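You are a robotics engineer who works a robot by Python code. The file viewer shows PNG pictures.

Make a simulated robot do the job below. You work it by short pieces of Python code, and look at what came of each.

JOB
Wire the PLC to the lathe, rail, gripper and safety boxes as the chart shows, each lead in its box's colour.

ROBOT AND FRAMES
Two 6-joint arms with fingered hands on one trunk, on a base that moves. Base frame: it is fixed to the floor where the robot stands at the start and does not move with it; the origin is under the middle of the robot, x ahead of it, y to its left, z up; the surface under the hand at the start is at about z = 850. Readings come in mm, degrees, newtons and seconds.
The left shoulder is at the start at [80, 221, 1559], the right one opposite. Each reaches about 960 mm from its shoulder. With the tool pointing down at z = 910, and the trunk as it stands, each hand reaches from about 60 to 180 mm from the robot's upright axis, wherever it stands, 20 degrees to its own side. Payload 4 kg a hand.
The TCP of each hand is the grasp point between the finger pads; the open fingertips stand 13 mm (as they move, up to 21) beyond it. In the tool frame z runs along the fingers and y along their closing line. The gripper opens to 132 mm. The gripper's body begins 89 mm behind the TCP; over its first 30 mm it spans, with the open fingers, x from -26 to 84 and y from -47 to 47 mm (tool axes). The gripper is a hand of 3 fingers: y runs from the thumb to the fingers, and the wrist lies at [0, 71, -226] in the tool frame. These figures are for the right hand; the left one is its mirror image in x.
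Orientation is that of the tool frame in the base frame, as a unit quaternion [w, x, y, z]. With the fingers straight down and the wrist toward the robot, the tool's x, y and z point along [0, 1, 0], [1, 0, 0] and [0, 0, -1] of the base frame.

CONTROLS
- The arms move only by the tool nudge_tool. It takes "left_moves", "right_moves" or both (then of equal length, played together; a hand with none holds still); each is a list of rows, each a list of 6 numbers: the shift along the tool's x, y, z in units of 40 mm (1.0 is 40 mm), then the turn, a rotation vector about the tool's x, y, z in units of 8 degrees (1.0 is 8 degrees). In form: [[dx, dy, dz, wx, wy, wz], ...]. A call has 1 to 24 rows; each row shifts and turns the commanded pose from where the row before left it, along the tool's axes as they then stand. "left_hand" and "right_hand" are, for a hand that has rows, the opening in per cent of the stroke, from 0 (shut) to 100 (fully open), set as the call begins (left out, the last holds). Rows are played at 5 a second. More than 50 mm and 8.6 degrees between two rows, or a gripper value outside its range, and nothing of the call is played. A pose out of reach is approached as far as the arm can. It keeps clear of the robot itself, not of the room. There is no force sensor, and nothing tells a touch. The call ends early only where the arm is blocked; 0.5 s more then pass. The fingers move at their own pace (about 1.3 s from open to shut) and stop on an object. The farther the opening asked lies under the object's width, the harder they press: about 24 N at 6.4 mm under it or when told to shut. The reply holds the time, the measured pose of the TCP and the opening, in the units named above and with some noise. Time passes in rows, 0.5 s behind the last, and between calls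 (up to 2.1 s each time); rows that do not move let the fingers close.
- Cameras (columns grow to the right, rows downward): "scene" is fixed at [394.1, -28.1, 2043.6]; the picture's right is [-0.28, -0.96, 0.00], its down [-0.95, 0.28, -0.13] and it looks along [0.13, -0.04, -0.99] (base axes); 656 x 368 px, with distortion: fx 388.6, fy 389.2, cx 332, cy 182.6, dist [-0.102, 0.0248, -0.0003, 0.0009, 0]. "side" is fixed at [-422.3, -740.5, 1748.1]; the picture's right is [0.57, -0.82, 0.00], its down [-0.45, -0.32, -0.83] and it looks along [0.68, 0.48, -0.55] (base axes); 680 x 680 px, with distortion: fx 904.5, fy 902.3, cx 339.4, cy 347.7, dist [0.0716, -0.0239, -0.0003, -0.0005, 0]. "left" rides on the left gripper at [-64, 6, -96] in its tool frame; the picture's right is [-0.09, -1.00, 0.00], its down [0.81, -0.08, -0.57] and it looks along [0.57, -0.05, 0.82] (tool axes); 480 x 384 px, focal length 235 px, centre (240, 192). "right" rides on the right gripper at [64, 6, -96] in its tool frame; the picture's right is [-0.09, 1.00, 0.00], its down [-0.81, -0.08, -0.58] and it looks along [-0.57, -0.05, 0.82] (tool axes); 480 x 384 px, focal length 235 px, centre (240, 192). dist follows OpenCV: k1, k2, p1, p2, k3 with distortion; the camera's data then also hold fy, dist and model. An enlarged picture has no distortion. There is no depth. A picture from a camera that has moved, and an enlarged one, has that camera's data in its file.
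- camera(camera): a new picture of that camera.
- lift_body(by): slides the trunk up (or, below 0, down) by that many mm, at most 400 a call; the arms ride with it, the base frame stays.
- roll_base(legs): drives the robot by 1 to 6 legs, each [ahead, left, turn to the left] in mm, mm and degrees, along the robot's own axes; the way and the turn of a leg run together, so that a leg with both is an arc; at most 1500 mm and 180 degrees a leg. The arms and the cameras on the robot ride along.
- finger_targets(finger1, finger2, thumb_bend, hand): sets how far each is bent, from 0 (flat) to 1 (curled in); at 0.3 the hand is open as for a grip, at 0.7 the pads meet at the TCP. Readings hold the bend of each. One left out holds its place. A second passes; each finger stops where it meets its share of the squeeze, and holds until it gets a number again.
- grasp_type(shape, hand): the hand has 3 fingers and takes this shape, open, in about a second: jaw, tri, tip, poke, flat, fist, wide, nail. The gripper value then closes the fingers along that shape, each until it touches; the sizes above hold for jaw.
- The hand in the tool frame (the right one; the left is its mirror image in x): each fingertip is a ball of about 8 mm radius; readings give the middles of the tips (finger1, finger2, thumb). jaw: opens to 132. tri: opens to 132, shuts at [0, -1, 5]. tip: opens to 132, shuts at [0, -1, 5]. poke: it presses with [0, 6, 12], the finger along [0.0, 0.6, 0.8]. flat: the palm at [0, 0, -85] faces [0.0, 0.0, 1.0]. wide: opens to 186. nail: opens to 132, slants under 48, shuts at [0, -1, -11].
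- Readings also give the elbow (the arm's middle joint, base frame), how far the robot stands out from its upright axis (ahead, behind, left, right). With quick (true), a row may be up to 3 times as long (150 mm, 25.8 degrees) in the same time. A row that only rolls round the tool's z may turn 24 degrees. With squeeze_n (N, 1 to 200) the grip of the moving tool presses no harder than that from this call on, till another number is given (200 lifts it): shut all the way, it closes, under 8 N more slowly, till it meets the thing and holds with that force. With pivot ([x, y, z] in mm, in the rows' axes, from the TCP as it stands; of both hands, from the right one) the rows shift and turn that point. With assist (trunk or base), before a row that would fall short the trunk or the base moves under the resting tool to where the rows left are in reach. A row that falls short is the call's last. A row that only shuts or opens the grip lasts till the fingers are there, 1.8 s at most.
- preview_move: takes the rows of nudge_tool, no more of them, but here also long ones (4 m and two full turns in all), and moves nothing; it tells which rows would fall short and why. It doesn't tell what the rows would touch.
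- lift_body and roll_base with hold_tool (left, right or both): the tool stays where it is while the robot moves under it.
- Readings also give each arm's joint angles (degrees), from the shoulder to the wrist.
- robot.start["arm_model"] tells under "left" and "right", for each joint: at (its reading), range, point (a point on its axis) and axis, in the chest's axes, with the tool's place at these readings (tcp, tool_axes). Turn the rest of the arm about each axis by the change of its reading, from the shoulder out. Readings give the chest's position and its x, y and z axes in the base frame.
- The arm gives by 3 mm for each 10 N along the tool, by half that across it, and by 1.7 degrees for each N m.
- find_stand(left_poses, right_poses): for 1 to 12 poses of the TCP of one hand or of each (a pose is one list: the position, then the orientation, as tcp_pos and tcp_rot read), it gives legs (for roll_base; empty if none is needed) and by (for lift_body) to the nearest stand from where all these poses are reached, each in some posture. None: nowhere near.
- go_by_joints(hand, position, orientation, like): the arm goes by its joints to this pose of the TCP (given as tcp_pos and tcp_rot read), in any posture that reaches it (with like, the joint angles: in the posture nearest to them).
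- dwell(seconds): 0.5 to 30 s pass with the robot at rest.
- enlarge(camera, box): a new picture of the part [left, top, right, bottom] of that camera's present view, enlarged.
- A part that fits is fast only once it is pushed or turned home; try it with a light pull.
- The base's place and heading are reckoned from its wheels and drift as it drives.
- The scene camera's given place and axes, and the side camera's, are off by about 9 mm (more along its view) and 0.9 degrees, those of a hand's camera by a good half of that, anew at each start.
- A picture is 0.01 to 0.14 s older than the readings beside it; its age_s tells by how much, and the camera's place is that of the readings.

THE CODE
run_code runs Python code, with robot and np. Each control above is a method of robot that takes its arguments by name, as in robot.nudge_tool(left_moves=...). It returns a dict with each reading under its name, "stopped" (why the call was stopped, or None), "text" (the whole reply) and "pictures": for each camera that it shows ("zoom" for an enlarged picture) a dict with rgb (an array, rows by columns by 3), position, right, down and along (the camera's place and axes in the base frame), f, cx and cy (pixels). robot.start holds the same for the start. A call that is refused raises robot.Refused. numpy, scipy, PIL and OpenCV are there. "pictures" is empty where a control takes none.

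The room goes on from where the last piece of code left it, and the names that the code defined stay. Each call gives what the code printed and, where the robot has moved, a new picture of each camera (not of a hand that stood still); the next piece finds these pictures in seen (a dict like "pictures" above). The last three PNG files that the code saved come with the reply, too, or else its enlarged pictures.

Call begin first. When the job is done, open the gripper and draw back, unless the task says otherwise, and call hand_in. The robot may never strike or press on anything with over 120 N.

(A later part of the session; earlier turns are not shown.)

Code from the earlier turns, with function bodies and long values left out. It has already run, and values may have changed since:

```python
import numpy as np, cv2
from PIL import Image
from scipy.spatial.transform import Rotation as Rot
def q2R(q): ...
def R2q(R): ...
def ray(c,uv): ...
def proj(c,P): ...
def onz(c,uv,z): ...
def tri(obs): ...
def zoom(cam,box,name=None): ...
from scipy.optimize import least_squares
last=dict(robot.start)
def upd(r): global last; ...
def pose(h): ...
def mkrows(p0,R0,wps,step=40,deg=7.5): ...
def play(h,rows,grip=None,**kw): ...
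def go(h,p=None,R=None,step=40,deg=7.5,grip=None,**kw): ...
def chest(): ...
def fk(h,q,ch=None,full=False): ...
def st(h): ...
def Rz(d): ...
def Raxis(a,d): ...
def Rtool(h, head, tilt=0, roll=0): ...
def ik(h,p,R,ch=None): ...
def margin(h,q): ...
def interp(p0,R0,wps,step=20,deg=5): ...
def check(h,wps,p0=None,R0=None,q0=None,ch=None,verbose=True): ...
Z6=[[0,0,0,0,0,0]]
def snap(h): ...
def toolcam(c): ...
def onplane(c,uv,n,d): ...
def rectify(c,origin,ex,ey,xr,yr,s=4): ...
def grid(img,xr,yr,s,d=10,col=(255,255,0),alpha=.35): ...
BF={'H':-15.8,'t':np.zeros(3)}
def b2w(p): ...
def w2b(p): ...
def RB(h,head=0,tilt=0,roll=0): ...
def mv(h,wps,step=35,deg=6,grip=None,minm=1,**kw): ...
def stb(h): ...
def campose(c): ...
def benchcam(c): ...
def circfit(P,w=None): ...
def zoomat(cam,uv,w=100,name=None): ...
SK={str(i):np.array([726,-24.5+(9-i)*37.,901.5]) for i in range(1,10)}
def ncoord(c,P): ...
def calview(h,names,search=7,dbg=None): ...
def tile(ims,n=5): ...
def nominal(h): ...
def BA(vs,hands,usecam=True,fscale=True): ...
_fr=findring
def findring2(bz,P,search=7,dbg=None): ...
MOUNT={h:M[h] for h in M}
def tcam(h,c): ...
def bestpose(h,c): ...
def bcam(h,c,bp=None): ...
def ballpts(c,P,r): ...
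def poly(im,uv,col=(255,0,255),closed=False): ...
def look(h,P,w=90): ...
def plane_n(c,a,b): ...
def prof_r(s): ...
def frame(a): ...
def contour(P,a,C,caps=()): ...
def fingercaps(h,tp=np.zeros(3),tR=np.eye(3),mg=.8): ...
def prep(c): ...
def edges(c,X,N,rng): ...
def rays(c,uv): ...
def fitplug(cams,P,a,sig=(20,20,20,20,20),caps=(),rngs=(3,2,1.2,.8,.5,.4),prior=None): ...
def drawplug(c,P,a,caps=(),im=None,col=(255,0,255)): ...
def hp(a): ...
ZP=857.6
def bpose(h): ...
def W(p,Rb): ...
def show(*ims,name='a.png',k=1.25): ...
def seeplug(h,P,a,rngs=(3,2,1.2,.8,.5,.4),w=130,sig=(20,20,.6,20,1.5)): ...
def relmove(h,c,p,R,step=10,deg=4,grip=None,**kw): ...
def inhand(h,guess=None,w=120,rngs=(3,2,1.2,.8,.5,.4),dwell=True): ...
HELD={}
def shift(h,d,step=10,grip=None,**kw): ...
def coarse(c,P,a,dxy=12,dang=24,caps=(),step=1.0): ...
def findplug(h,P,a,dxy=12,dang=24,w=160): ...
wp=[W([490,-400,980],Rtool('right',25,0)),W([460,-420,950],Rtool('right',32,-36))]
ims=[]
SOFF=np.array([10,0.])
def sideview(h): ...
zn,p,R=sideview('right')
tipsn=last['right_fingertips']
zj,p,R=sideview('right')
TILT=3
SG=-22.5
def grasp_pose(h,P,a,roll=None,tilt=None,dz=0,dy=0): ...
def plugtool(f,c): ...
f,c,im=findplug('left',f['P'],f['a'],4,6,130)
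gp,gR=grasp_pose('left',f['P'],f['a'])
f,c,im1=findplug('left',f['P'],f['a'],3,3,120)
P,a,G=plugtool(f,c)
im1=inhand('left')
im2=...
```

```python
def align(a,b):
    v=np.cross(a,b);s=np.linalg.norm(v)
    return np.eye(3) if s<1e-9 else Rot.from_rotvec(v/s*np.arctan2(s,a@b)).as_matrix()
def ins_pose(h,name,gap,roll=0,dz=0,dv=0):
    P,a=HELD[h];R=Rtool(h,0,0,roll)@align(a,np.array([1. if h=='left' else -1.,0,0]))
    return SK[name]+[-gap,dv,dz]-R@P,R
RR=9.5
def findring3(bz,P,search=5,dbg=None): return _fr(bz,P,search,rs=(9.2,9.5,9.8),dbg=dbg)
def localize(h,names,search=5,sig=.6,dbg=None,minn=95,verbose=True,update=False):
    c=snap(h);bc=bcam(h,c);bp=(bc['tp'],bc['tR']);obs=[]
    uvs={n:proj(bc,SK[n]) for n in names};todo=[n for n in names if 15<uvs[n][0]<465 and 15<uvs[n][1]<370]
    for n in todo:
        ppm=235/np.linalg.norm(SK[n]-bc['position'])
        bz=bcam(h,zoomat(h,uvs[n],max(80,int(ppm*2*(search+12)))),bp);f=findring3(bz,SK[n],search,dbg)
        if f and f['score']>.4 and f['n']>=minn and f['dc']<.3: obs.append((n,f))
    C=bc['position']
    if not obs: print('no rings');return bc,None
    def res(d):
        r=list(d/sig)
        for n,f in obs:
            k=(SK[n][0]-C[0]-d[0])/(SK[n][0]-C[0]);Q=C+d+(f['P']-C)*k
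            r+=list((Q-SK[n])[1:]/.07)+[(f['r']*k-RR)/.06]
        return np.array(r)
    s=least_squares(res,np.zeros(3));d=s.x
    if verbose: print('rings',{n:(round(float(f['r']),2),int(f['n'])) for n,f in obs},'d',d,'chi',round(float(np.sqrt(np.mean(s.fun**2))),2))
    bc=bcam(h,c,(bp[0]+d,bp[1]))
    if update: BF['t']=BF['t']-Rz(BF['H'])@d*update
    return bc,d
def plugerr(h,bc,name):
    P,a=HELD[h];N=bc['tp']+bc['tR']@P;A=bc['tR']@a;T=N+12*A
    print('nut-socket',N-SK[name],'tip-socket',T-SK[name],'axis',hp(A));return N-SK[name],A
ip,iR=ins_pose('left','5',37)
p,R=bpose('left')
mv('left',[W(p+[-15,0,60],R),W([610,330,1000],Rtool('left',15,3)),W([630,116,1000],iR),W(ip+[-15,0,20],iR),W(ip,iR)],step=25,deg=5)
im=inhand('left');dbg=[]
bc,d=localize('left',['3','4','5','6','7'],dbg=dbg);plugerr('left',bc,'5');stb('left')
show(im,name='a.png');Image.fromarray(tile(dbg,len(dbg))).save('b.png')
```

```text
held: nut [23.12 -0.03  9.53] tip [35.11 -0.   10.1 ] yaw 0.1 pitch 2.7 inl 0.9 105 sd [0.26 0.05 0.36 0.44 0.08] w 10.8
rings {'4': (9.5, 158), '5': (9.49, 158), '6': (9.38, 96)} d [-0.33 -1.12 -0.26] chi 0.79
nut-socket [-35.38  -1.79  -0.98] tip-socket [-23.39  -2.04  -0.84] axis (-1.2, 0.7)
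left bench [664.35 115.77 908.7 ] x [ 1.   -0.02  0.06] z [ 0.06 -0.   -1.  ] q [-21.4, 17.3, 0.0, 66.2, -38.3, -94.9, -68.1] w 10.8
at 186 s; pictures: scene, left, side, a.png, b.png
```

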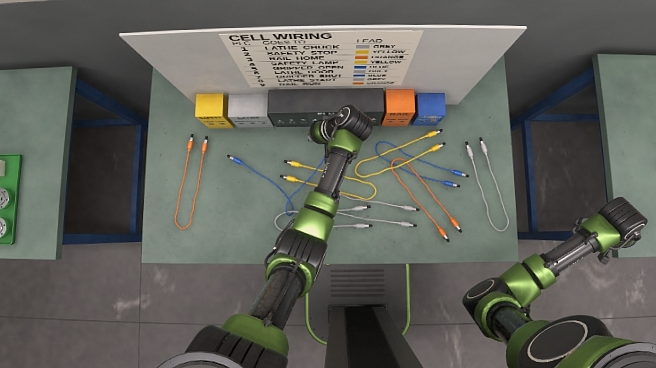

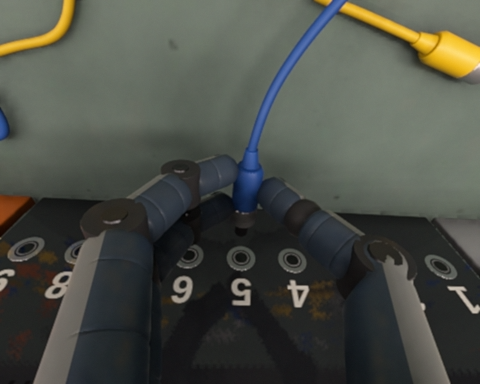

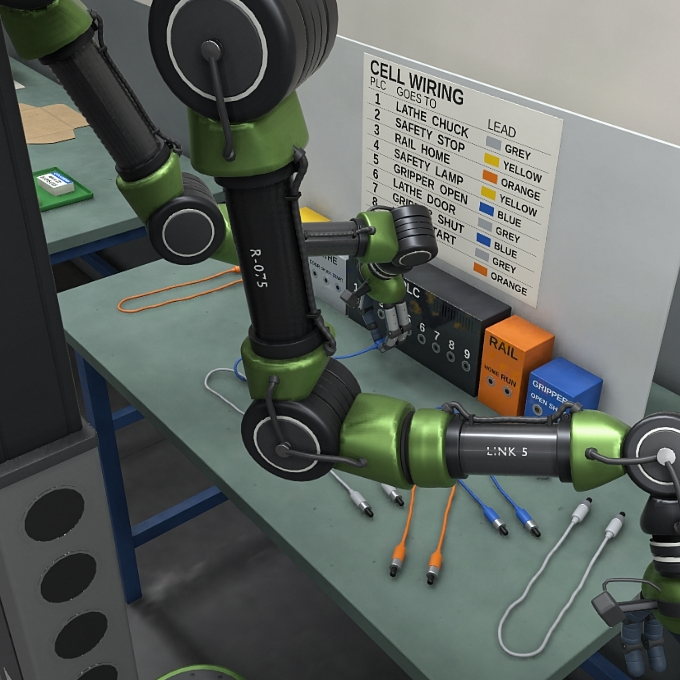

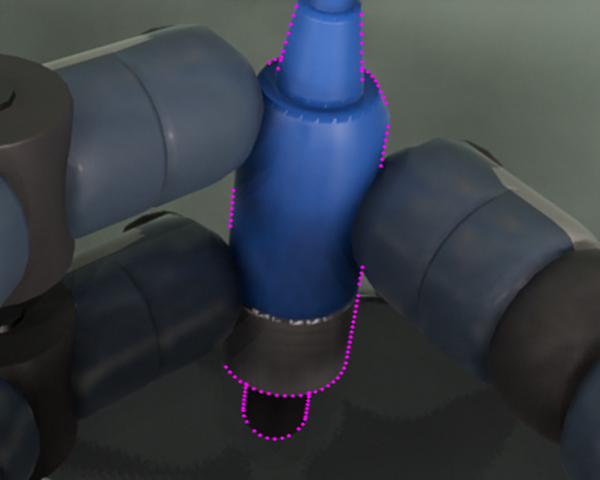

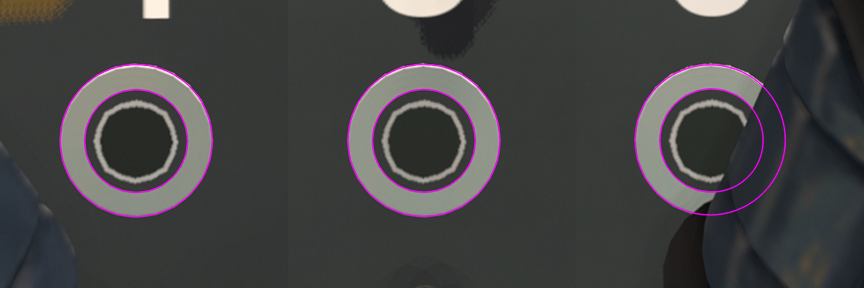

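```python
HELD0={'left':(np.array([22.48,-.2,8.6]),np.array([1,-.015,.055]))}
def inhand(h,w=120,rngs=(1.5,1.2,.8,.5,.4),dwell=True,sx=.1,first=False,verbose=True):
    if dwell: upd(robot.dwell(seconds=.5))
    P,a=HELD[h];P0_,a0=HELD[h] if first else HELD0[h];a0=a0/np.linalg.norm(a0)
    p,R,_=MOUNT[h];tc=dict(position=p,right=R[:,0],down=R[:,1],along=R[:,2],f=235.,cx=240.,cy=192.)
    z=tcam(h,zoomat(h,proj(tc,P-17*a),w));caps=fingercaps(h)
    Fz=np.diag([1,-1,-1.]);zz=dict(z)
    for k in('position','right','down','along'): zz[k]=Fz@z[k]
    f=fitplug([zz],Fz@P,Fz@a,sig=(sx,2,1.5,2,8),caps=[(Fz@A,Fz@B,r) for A,B,r in caps],rngs=rngs,prior=(Fz@P0_,Fz@a0))
    P,a=Fz@f['P'],Fz@f['a'];HELD[h]=(P,a);HQ[h]=f['inl']
    if first: HELD0[h]=(P,a)
    if verbose: print('held: nut',P,'tip',P+12*a,'yaw %.1f pitch %.1f'%(np.degrees(np.arcsin(a[1])),np.degrees(np.arcsin(a[2]))),'inl',round(f['inl'],2),f['n'],'w',last[h+'_grip_width'])
    return drawplug(z,P,a,caps)
HQ={}
im=inhand('left',dwell=False);plugerr('left',bc,'5')
relmove('left',bc,*ins_pose('left','5',20),step=5)
im1=inhand('left');bc,d=localize('left',['4','5'],minn=80);plugerr('left',bc,'5')
relmove('left',bc,*ins_pose('left','5',15),step=3)
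im2=inhand('left');dbg=[];bc,d=localize('left',['4','5'],minn=70,dbg=dbg);plugerr('left',bc,'5')
z=zoomat('left',(243,225),80)
show(im1,im2,z['rgb'],k=1);Image.fromarray(tile(dbg,len(dbg))).save('b.png')
```

```text
held: nut [22.52  0.05  8.95] tip [34.49  0.06  9.67] yaw 0.1 pitch 3.4 inl 0.93 105 w 10.8
nut-socket [-36.02  -1.86  -0.44] tip-socket [-24.03  -2.1   -0.44] axis (-1.2, -0.0)
held: nut [22.49 -0.21  8.98] tip [34.46 -0.35  9.81] yaw -0.7 pitch 4.0 inl 0.92 103 w 11.1
rings {'4': (9.51, 100), '5': (9.51, 128)} d [ 0.16 -1.65 -0.48] chi 0.97
nut-socket [-19.     0.03  -0.04] tip-socket [-7.    0.13 -0.15] axis (0.5, -0.5)
held: nut [22.5  -0.24  8.98] tip [34.47 -0.41  9.8 ] yaw -0.8 pitch 3.9 inl 0.88 103 w 11.1
rings {'4': (9.4, 82), '5': (9.52, 128)} d [-0.05 -0.58  0.28] chi 0.75
nut-socket [-16.27   0.18   0.06] tip-socket [-4.27  0.3   0.04] axis (0.5, -0.1)
at 189 s; pictures: scene, left, side, a.png, b.png
```

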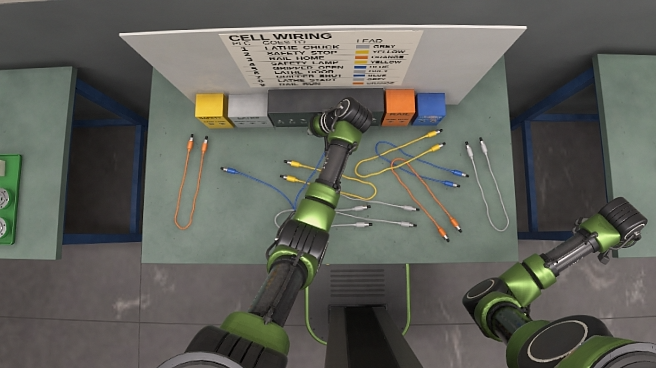

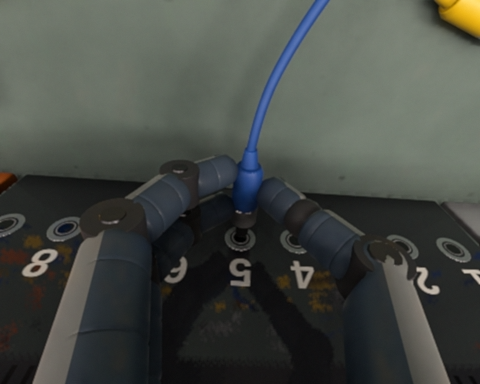

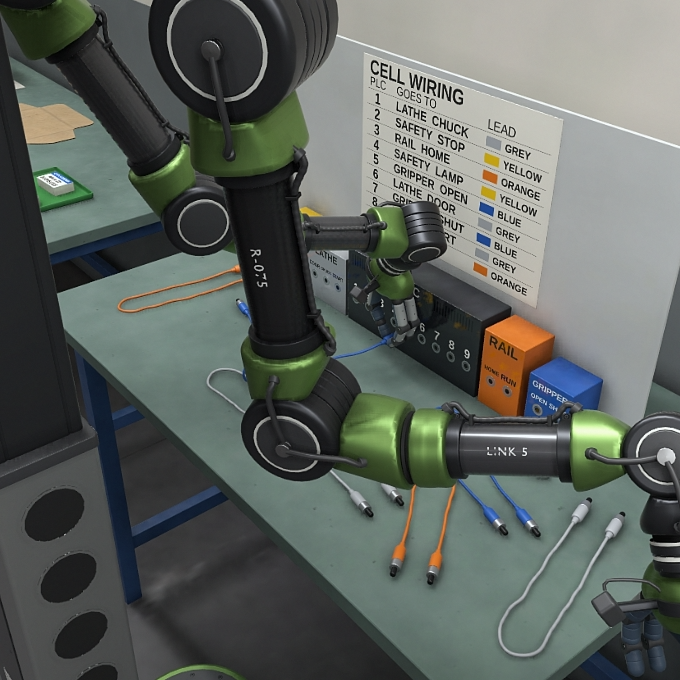

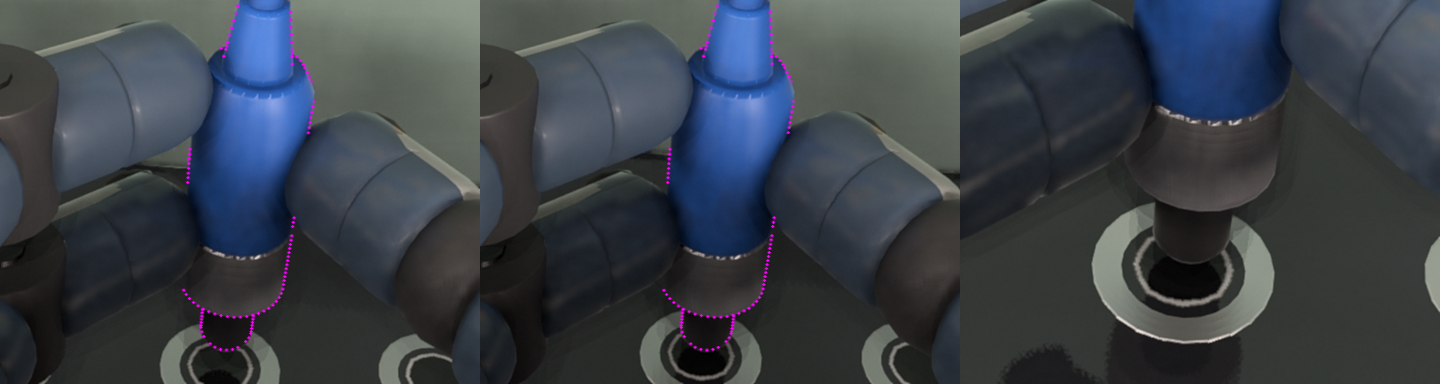

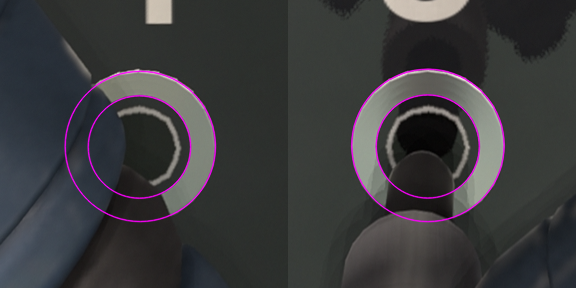

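```python
def adv(h,d,step=2,grip=None,hold=0,**kw):
    p,R=bpose(h);rows=mkrows(p,R,[(p+np.array(d,float),R)],step)+Z6*hold;return play(h,rows,grip,**kw)
ims=[]
adv('left',[0,-.2,0])
for d in(7,4):
    adv('left',[d,0,0]);inhand('left',sx=1.0);bc,dd=localize('left',['2','8','5'],minn=60);plugerr('left',bc,'5');stb('left')
    ims.append(zoomat('left',(243,205),110)['rgb'])
show(*ims)
```

```text
held: nut [22.1  -0.33  9.18] tip [34.08 -0.76  9.75] yaw -2.0 pitch 2.7 inl 0.32 63 w 0.0
rings {'2': (9.49, 157), '8': (9.4, 158), '5': (9.48, 109)} d [-0.74 -0.63 -0.  ] chi 1.86
nut-socket [-9.06  0.04 -0.36] tip-socket [ 2.93  0.43 -0.11] axis (1.9, 1.2)
left bench [692.46 117.1  908.7 ] x [ 1.   -0.    0.07] z [ 0.07 -0.   -1.  ] q [-20.2, 22.0, 0.0, 59.2, -38.5, -92.7, -66.7] w 0.0
held: nut [22.88 -0.18  8.52] tip [34.82 -0.5   9.66] yaw -1.5 pitch 5.5 inl 0.36 59 w 0.0
rings {'2': (9.6, 155), '8': (9.5, 158), '5': (9.59, 88)} d [ 0.45 -1.58  0.62] chi 2.52
nut-socket [-3.79  0.08  0.47] tip-socket [8.2  0.37 0.13] axis (1.4, -1.6)
left bench [695.78 117.83 908.8 ] x [ 1.   -0.    0.07] z [ 0.07 -0.   -1.  ] q [-20.0, 22.9, 0.0, 57.9, -38.5, -92.3, -66.6] w 0.0
at 193 s; pictures: scene, left, side, a.png
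```

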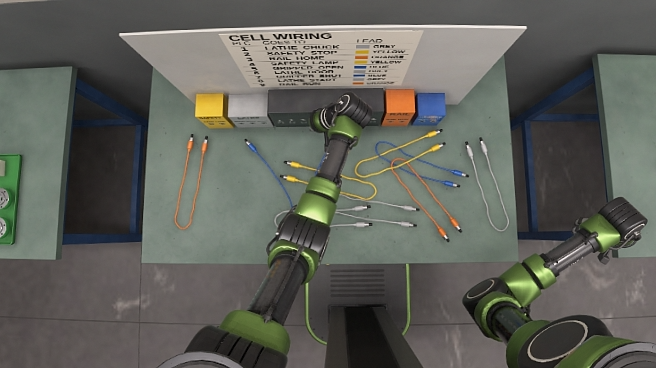

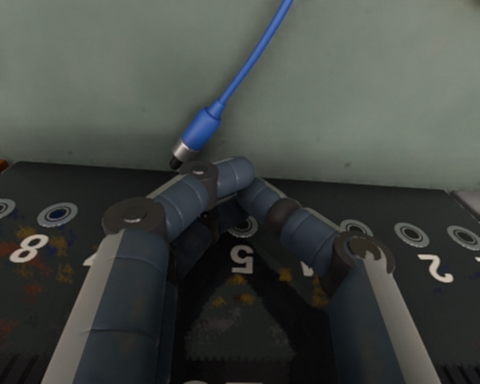

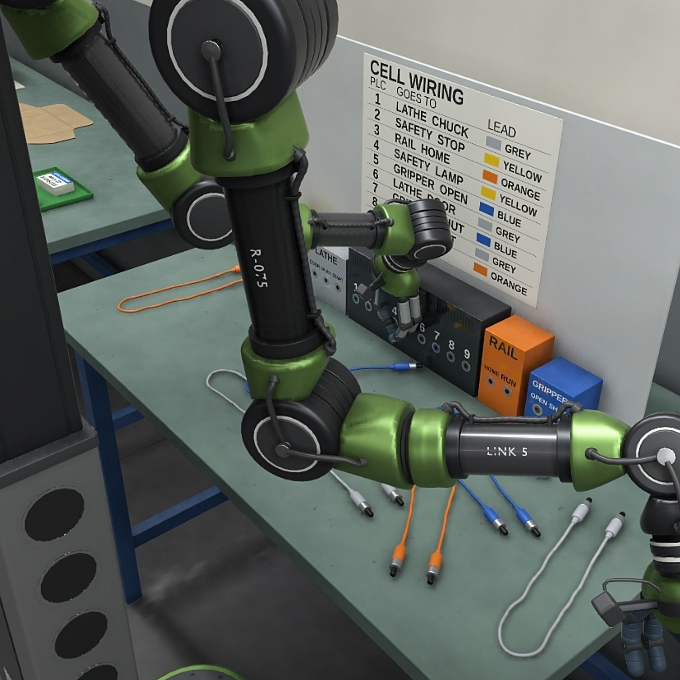

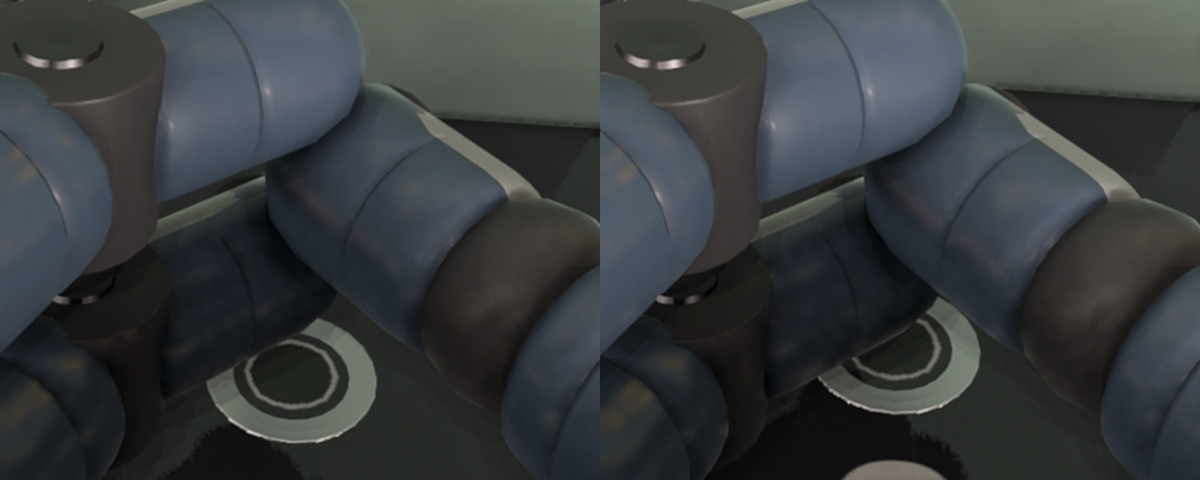

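```python
adv('left',[-35,-10,5],step=10,grip=40)
upd(robot.dwell(seconds=1));c=bcam('left',snap('left'))
def topview(c,ur,vr,s=5,name='b.png',z=None):
    xr=(-vr[1],-vr[0]);Image.fromarray(grid(rectify(c,[0,0,ZP if z is None else z],[0,-1,0],[1,0,0],xr,ur,s),xr,ur,s,d=10 if s>2.5 else 50,alpha=.25)).save(name)
topview(c,(610,730),(40,180))
```

```text
at 195 s; pictures: scene, left, side, b.png
```

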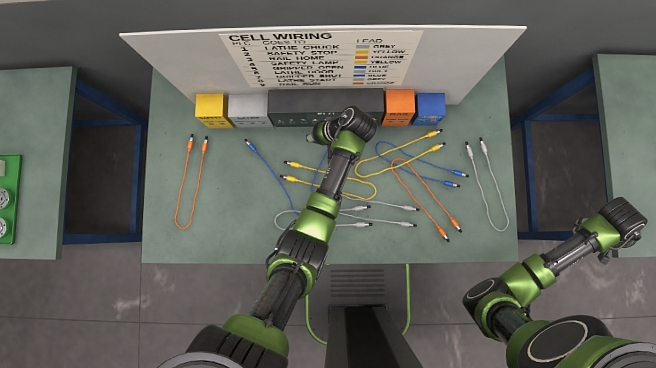

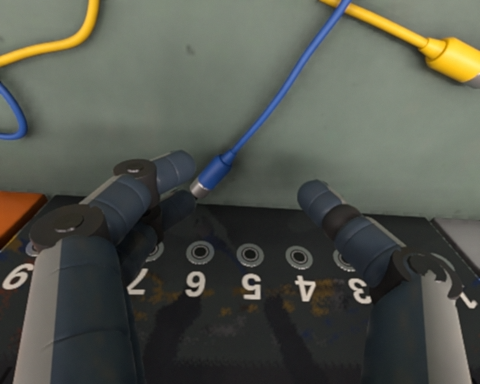

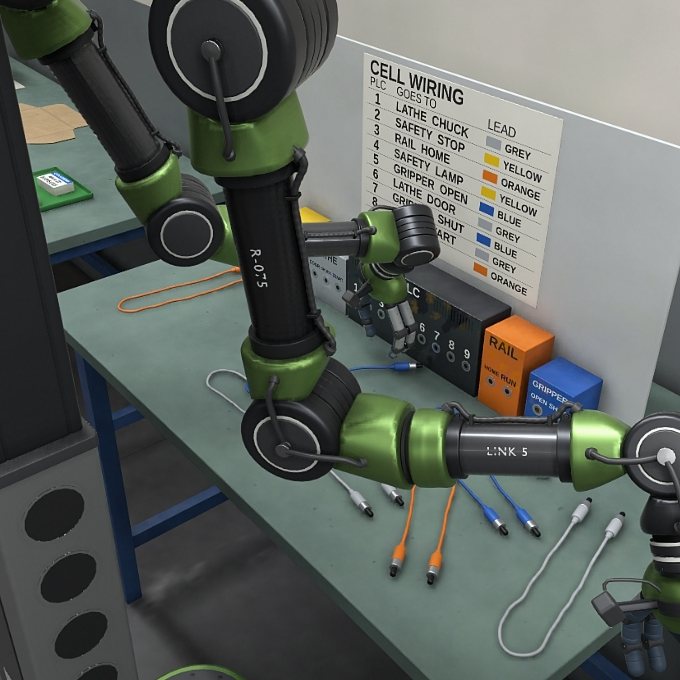

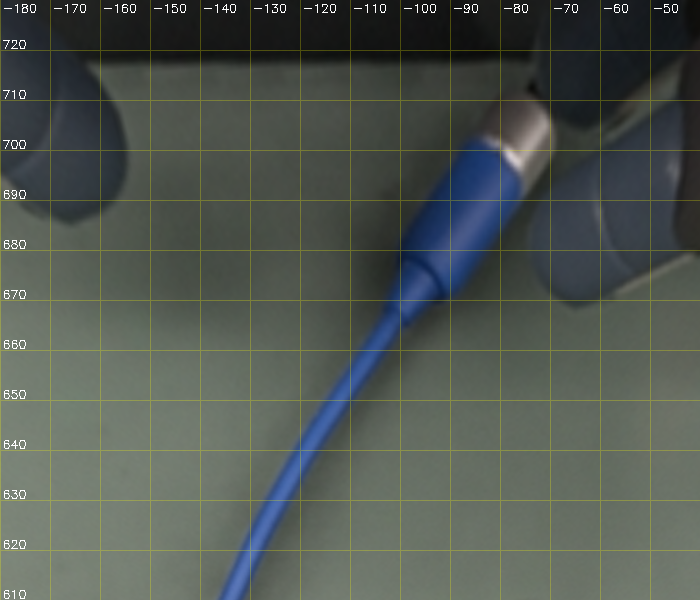

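```python
def hv(d): return np.array([np.cos(np.radians(d)),np.sin(np.radians(d)),0])
G=np.array([685,88.5,ZP]);gp,gR=grasp_pose('left',G-SG*hv(-15),hv(-15),dz=1.0)
mv('left',[W(gp+[-5,0,30],gR)],grip=24)
f,c,im=findplug('left',[706,74,ZP],hv(-34),6,9,150)
G=f['P']-24*f['a'];gp,gR=grasp_pose('left',G-SG*hv(-15),hv(-15),dz=1.0)
relmove('left',c,gp,gR,step=7)
upd(robot.nudge_tool(left_moves=Z6*6,left_hand=0,squeeze_n=5));print(last['left_fingertips'],last['left_grip_width'])
im1=zoomat('left',(243,195),120)['rgb']
p,R=bpose('left')
mv('left',[W(p+[0,0,3],R),W(p+[-35,-5,3],Rz(10)@R),W(p+[-35,-5,0],Rz(10)@R)],step=8)
im2=zoomat('left',(243,195),120)['rgb']
show(im,im1,im2,k=1)
```

```text
plug [706.08  74.71 858.03] (-34.1, 0.1) coarse 0.77 inl 0.91 169
[[-11.6, 10.1, 4.8], [11.9, 12.1, 6.2], [0.3, -15.5, 3.4]] 9.8
at 202 s; pictures: scene, left, side, a.png
```

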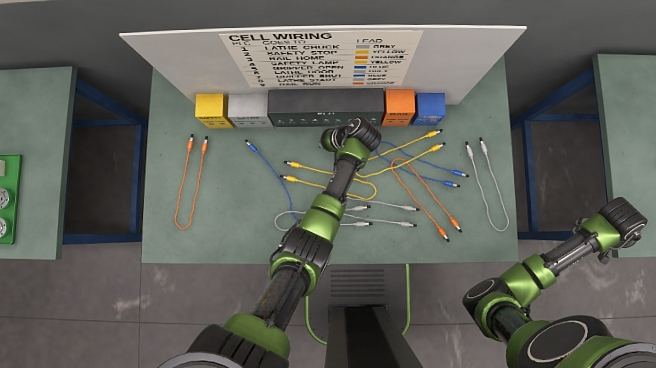

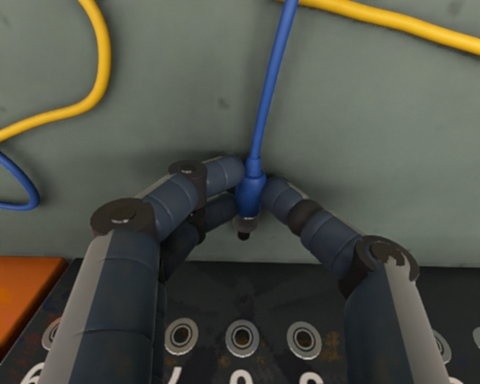

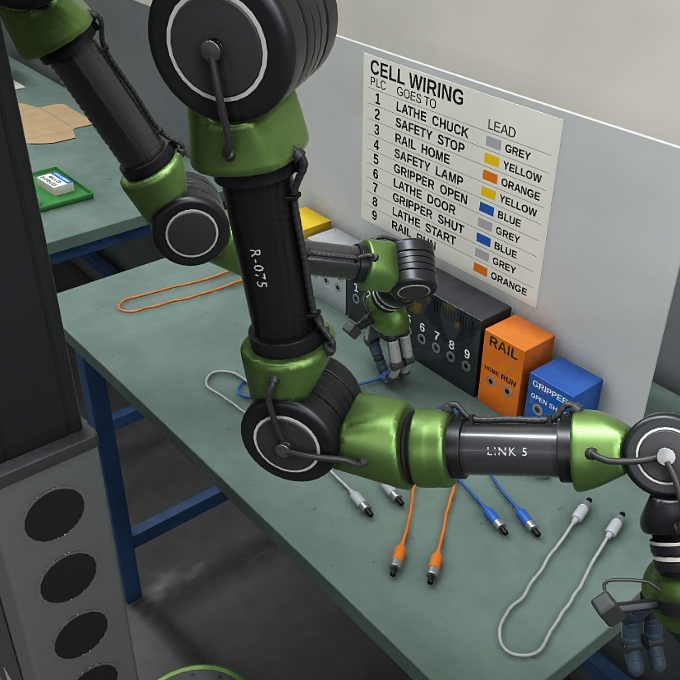

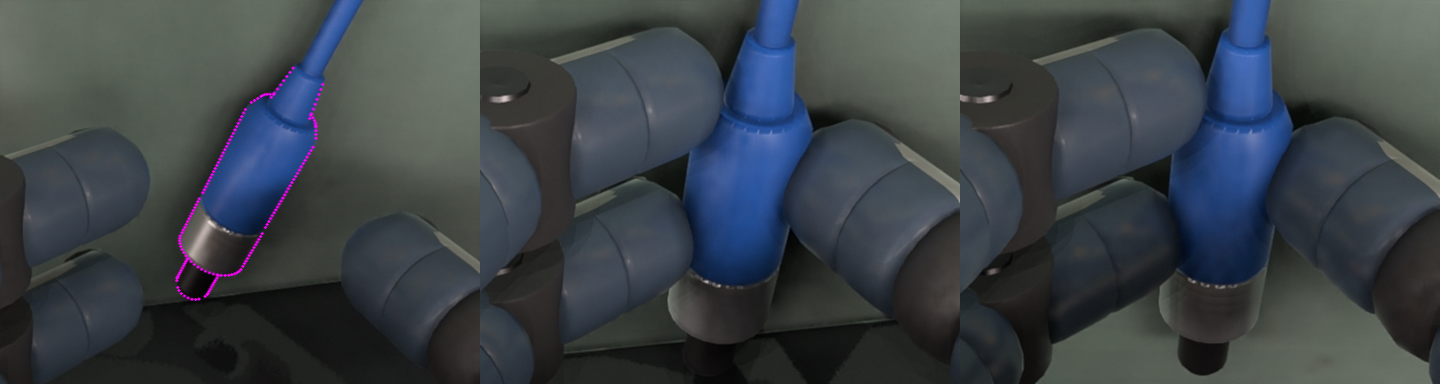

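```python
upd(robot.nudge_tool(left_moves=Z6*2,left_hand=20));adv('left',[0,0,30],step=10)
upd(robot.grasp_type(shape='nail',hand='left'));upd(robot.nudge_tool(left_moves=Z6*4,left_hand=19));upd(robot.dwell(seconds=1))
print(last['left_fingertips'],last['left_grip_width'])
p,R=bpose('left')
f,c,im=findplug('left',p+[26,-2,0],hv(-5),10,15,150)
gp,gR=grasp_pose('left',f['P'],f['a'],roll=0,tilt=0);gp[2]=849.5+4
relmove('left',c,gp,gR,step=7)
f,c,im1=findplug('left',f['P'],f['a'],3,3,130);P,a,G=plugtool(f,c);print(P,a,G,last['left_fingertips']);stb('left')
show(im,im1)
```

```text
[[-12.0, 20.7, -12.0], [12.1, 19.7, -11.3], [0.0, -22.1, -11.2]] 25.4
plug [679.16  79.88 854.  ] (-20.6, -10.4) coarse 0.16 inl 0.25 159
plug [689.31  75.49 856.91] (-23.7, -2.0) coarse 0.15 inl 0.24 157
[34.12  1.48 -1.85] [1.   0.05 0.03] [ 0.   -0.37 -2.91] [[-12.0, 20.7, -12.0], [12.1, 19.7, -11.3], [-0.1, -22.2, -11.8]]
left bench [658.28  88.47 855.3 ] x [ 0.94 -0.35 -0.  ] z [-0.    0.01 -1.  ] q [-24.8, 19.9, 0.0, 52.8, -40.9, -79.4, -75.8] w 25.7
at 214 s; pictures: scene, left, side, a.png
```

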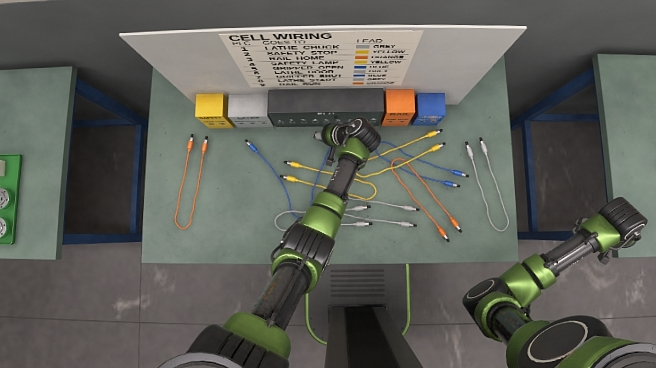

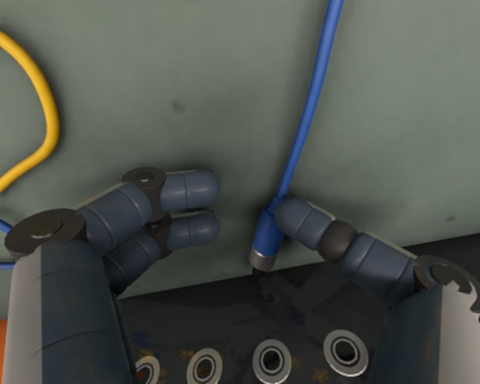

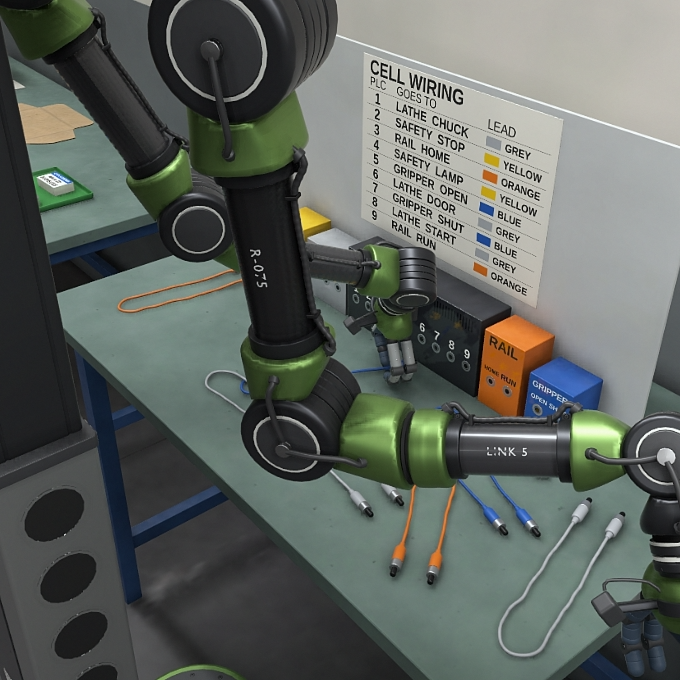

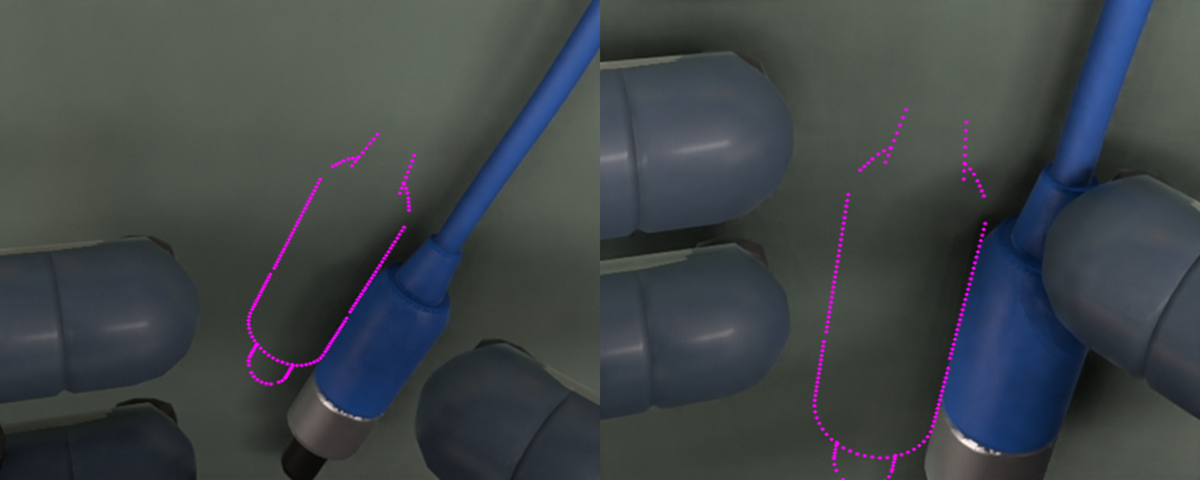

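```python
_fp=findplug
def findplug(h,P,a,dxy=12,dang=24,w=160,minq=.65):
    f,c,im=_fp(h,P,a,dxy,dang,w)
    if f['inl']<minq or abs(f['P'][2]-ZP)>6: show(im);raise Exception('poor plug fit')
    return f,c,im
adv('left',[0,0,35],step=10,grip=30)
f,c,im=findplug('left',[703,88,ZP],hv(-25),14,15,170);show(im)
```

```text
plug [706.18  92.48 857.95] (-25.5, 0.1) coarse 0.76 inl 0.99 161
at 216 s; pictures: scene, left, side, a.png
```

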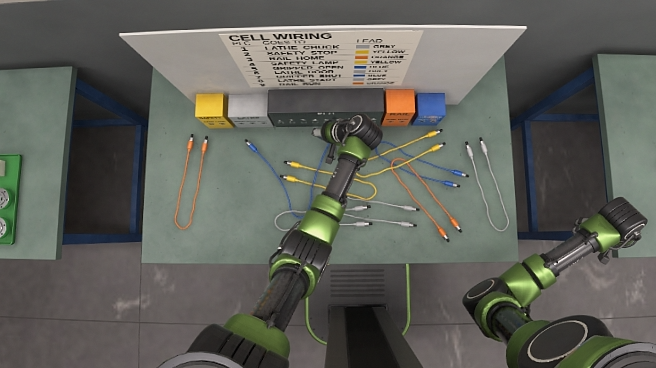

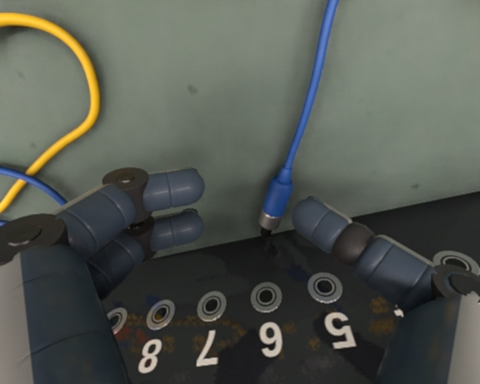

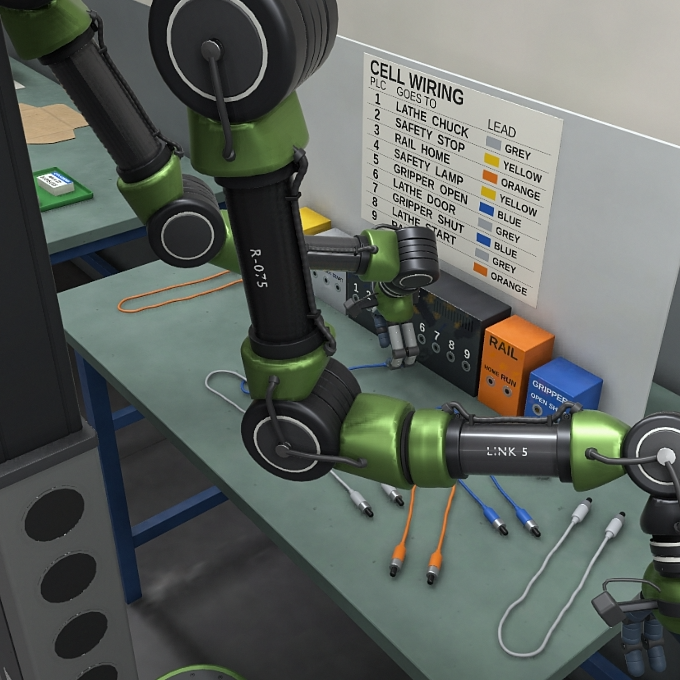

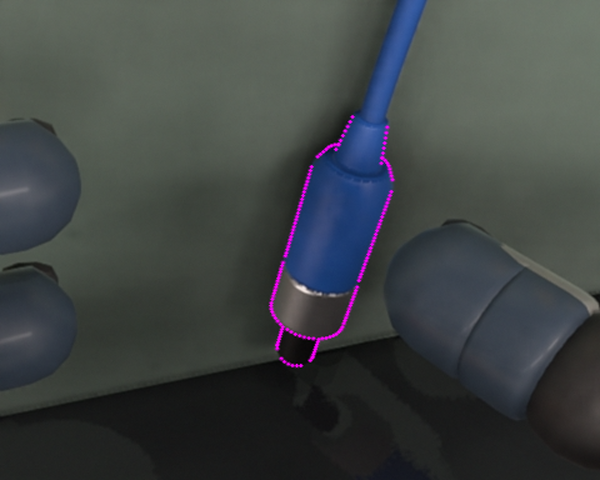

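```python
G=f['P']+SG*f['a'];gp,gR=grasp_pose('left',G-SG*hv(-12),hv(-12),roll=0,tilt=0);gp[2]=849.5+22
upd(robot.nudge_tool(left_moves=Z6*2,left_hand=20))
relmove('left',c,gp,gR,step=7)
f,c,im=findplug('left',f['P'],f['a'],3,3,140)
G=f['P']+SG*f['a'];gp,gR=grasp_pose('left',G-SG*hv(-12),hv(-12),roll=0,tilt=0);gp[2]=849.0+f['P'][2]-ZP
relmove('left',c,gp,gR,step=6)
f,c,im1=findplug('left',f['P'],f['a'],3,3,140);P,a,G=plugtool(f,c);print(P,a,G,last['left_fingertips']);stb('left')
upd(robot.nudge_tool(left_moves=Z6*6,left_hand=0,squeeze_n=5));print(last['left_fingertips'],last['left_grip_width'])
HELD['left']=(np.array([P[0],0,P[2]]),np.array([1,0,0.]))
im2=inhand('left',w=140,rngs=(3,2,1.2,.8,.5,.4),sx=1,first=True)
show(im,im1,im2,k=1)
```

```text
plug [702.37  87.55 858.5 ] (-29.1, 2.5) coarse 0.22 inl 0.36 130
Traceback (most recent call last):
  File "code40", line 5, in <module>
    f,c,im=findplug('left',f['P'],f['a'],3,3,140)
           ~~~~~~~~^^^^^^^^^^^^^^^^^^^^^^^^^^^^^^
  File "code39", line 5, in findplug
    if f['inl']<minq or abs(f['P'][2]-ZP)>6: show(im);raise Exception('poor plug fit')
                                                      ^^^^^^^^^^^^^^^^^^^^^^^^^^^^^^^^
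Exception: poor plug fit
at 219 s; pictures: scene, left, side, a.png
```

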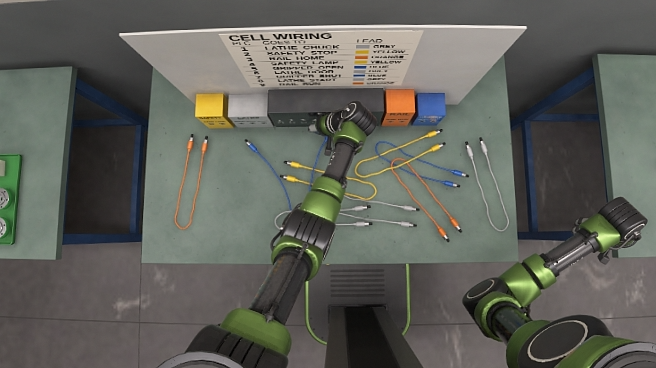

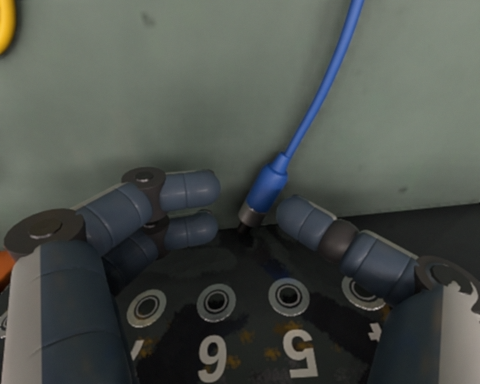

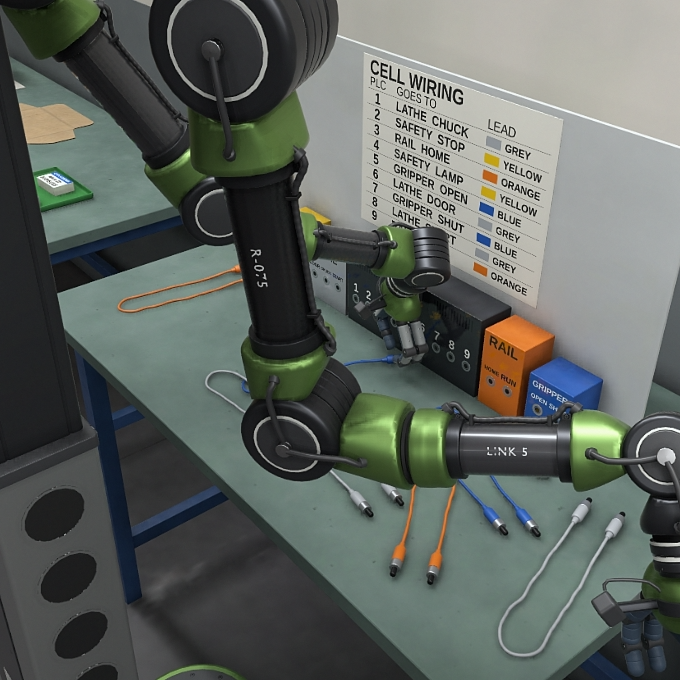

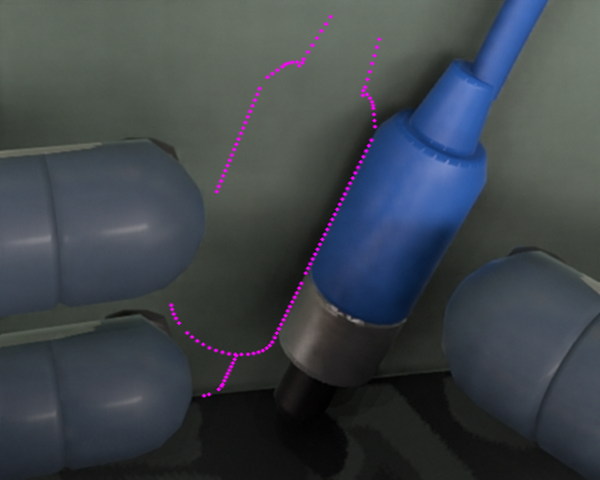

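```python
P,a=f['P']+[5,8,0],f['a']
for i in range(6):
    f,c,im=findplug('left',P,a,12,9,170,minq=.5);P,a=f['P'],f['a'];upd(robot.dwell(seconds=.5))
show(im)
```

```text
plug [710.17 102.39 857.47] (-24.3, -1.4) coarse 0.69 inl 0.91 161
plug [710.18 102.38 857.39] (-24.3, -1.3) coarse 0.73 inl 0.93 161
plug [710.22 102.42 857.4 ] (-24.3, -1.3) coarse 0.73 inl 0.91 161
plug [710.23 102.38 857.39] (-24.4, -1.2) coarse 0.73 inl 0.91 161
plug [710.18 102.39 857.38] (-24.3, -1.3) coarse 0.73 inl 0.93 161
plug [710.22 102.39 857.39] (-24.3, -1.3) coarse 0.73 inl 0.93 161
at 226 s; pictures: scene, side, a.png
```

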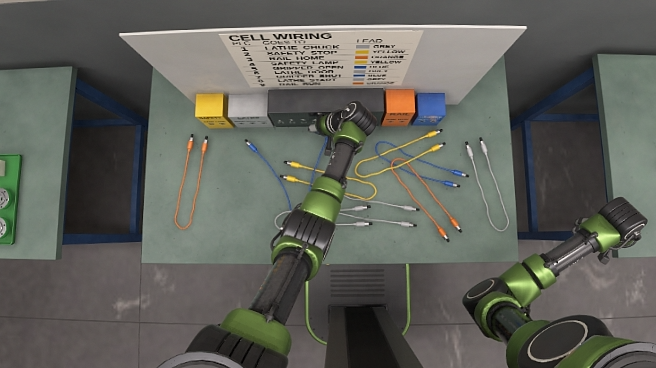

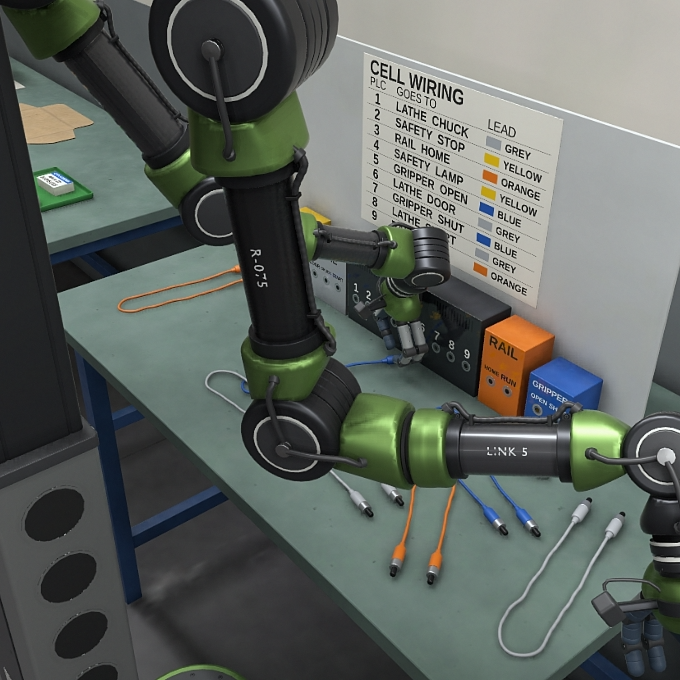

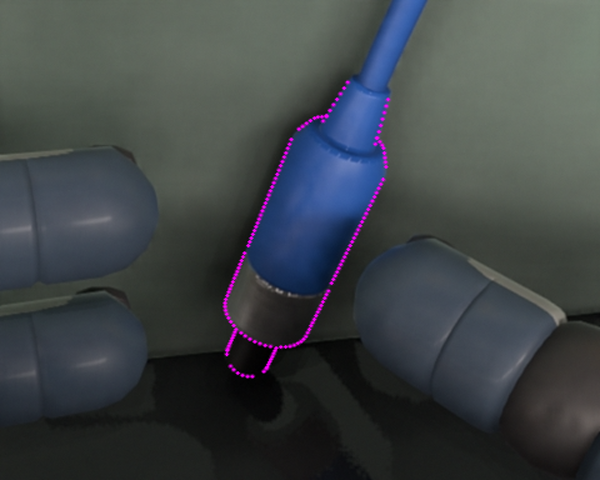

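```python
def nail_pose(h,G,hd,tilt=3,dz=0):
    R=Rtool(h,hd,tilt,0);return np.array(G)-R@np.array([0,-.5,-8.3])+[0,0,dz],R
G=f['P']+SG*f['a'];gp,gR=nail_pose('left',G,-11)
relmove('left',c,gp+[0,0,14],gR,step=6)
f,c,im=findplug('left',f['P'],f['a'],4,3,140,minq=.5)
G=f['P']+SG*f['a'];gp,gR=nail_pose('left',G,-11)
relmove('left',c,gp,gR,step=6)
f,c,im1=findplug('left',f['P'],f['a'],4,6,140,minq=.4);P,a,G=plugtool(f,c);print(P,a,G,last['left_fingertips']);stb('left')
upd(robot.nudge_tool(left_moves=Z6*6,left_hand=0,squeeze_n=5));print(last['left_fingertips'],last['left_grip_width'])
p,R=bpose('left');mv('left',[W(p+[0,0,5],R),W(p+[-30,0,5],Rz(8)@R)],step=8)
HELD['left']=(np.array([P[0],0,P[2]]),np.array([1,0,0.05]))
im2=inhand('left',w=140,rngs=(3,2,1.2,.8,.5,.4),sx=1,first=True);print(last['left_fingertips'])
show(im,im1,im2,k=1)
```

```text
plug [710.27 102.92 857.86] (-24.5, -1.1) coarse 0.72 inl 0.92 163
plug [710.35 102.93 857.84] (-24.6, -1.0) coarse 0.71 inl 0.91 161
[21.57  4.5  -6.09] [0.97 0.23 0.07] [ 0.   -0.72 -7.58] [[-11.7, 20.4, -11.2], [11.2, 21.1, -10.5], [0.1, -22.1, -12.3]]
left bench [690.25 111.69 851.  ] x [ 0.98 -0.19  0.05] z [ 0.05 -0.01 -1.  ] q [-20.8, 25.0, 0.0, 44.1, -40.6, -77.8, -67.3] w 26.2
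[[-12.1, 12.4, -11.3], [12.3, 15.7, -10.8], [-0.3, -12.8, -11.2]] 9.8
held: nut [21.67  2.68 -5.99] tip [33.59  3.89 -5.47] yaw 5.8 pitch 2.5 inl 0.83 95 w 10.3
[[-12.1, 12.4, -11.3], [12.5, 14.4, -12.0], [-0.3, -12.8, -11.2]]
at 233 s; pictures: scene, left, side, a.png
```

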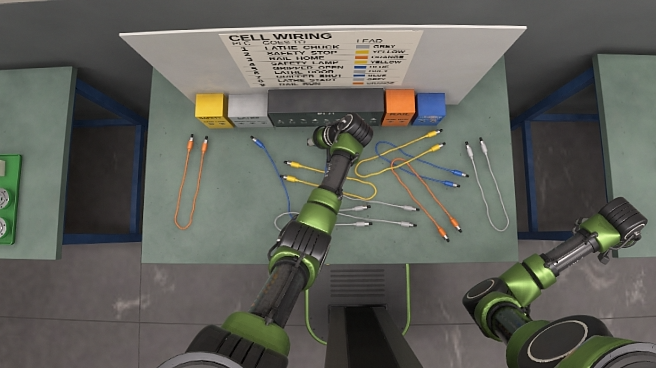

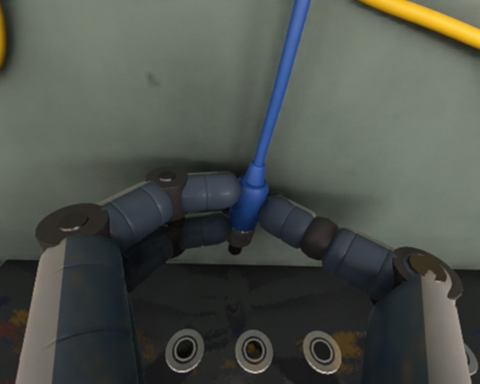

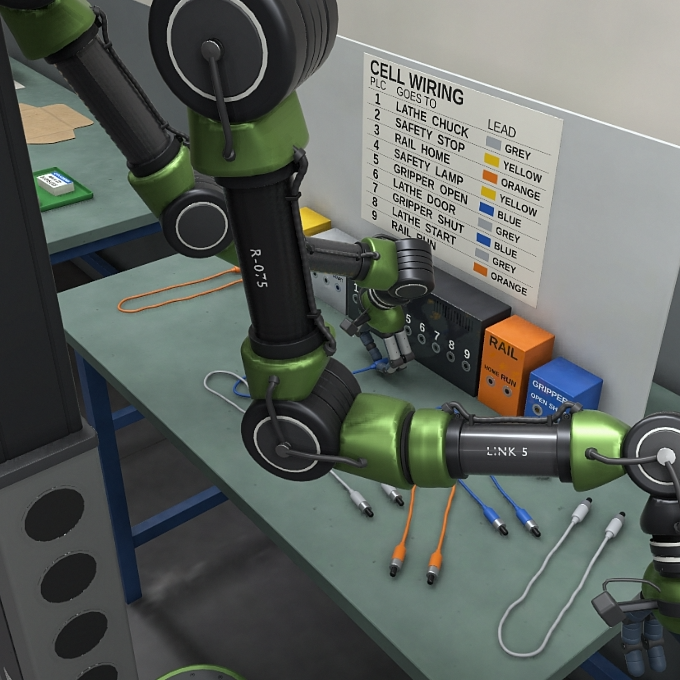

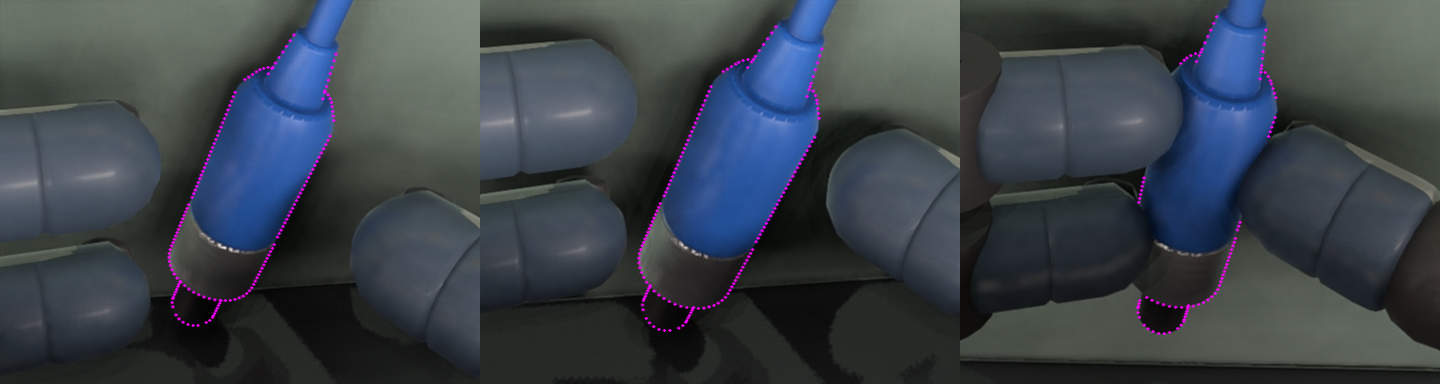

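```python
p,R=bpose('left');mv('left',[W(p+[-30,20,2],Rz(-12)@R),W(p+[-30,20,-4],Rz(-12)@R)],step=8)
upd(robot.nudge_tool(left_moves=Z6*5,left_hand=18));adv('left',[0,0,55],step=12)
upd(robot.grasp_type(shape='jaw',hand='left'));upd(robot.nudge_tool(left_moves=Z6*2,left_hand=45));upd(robot.dwell(seconds=3))
c=bcam('left',snap('left'));topview(c,(570,730),(50,220),4)
```

```text
at 245 s; pictures: scene, left, side, b.png
```

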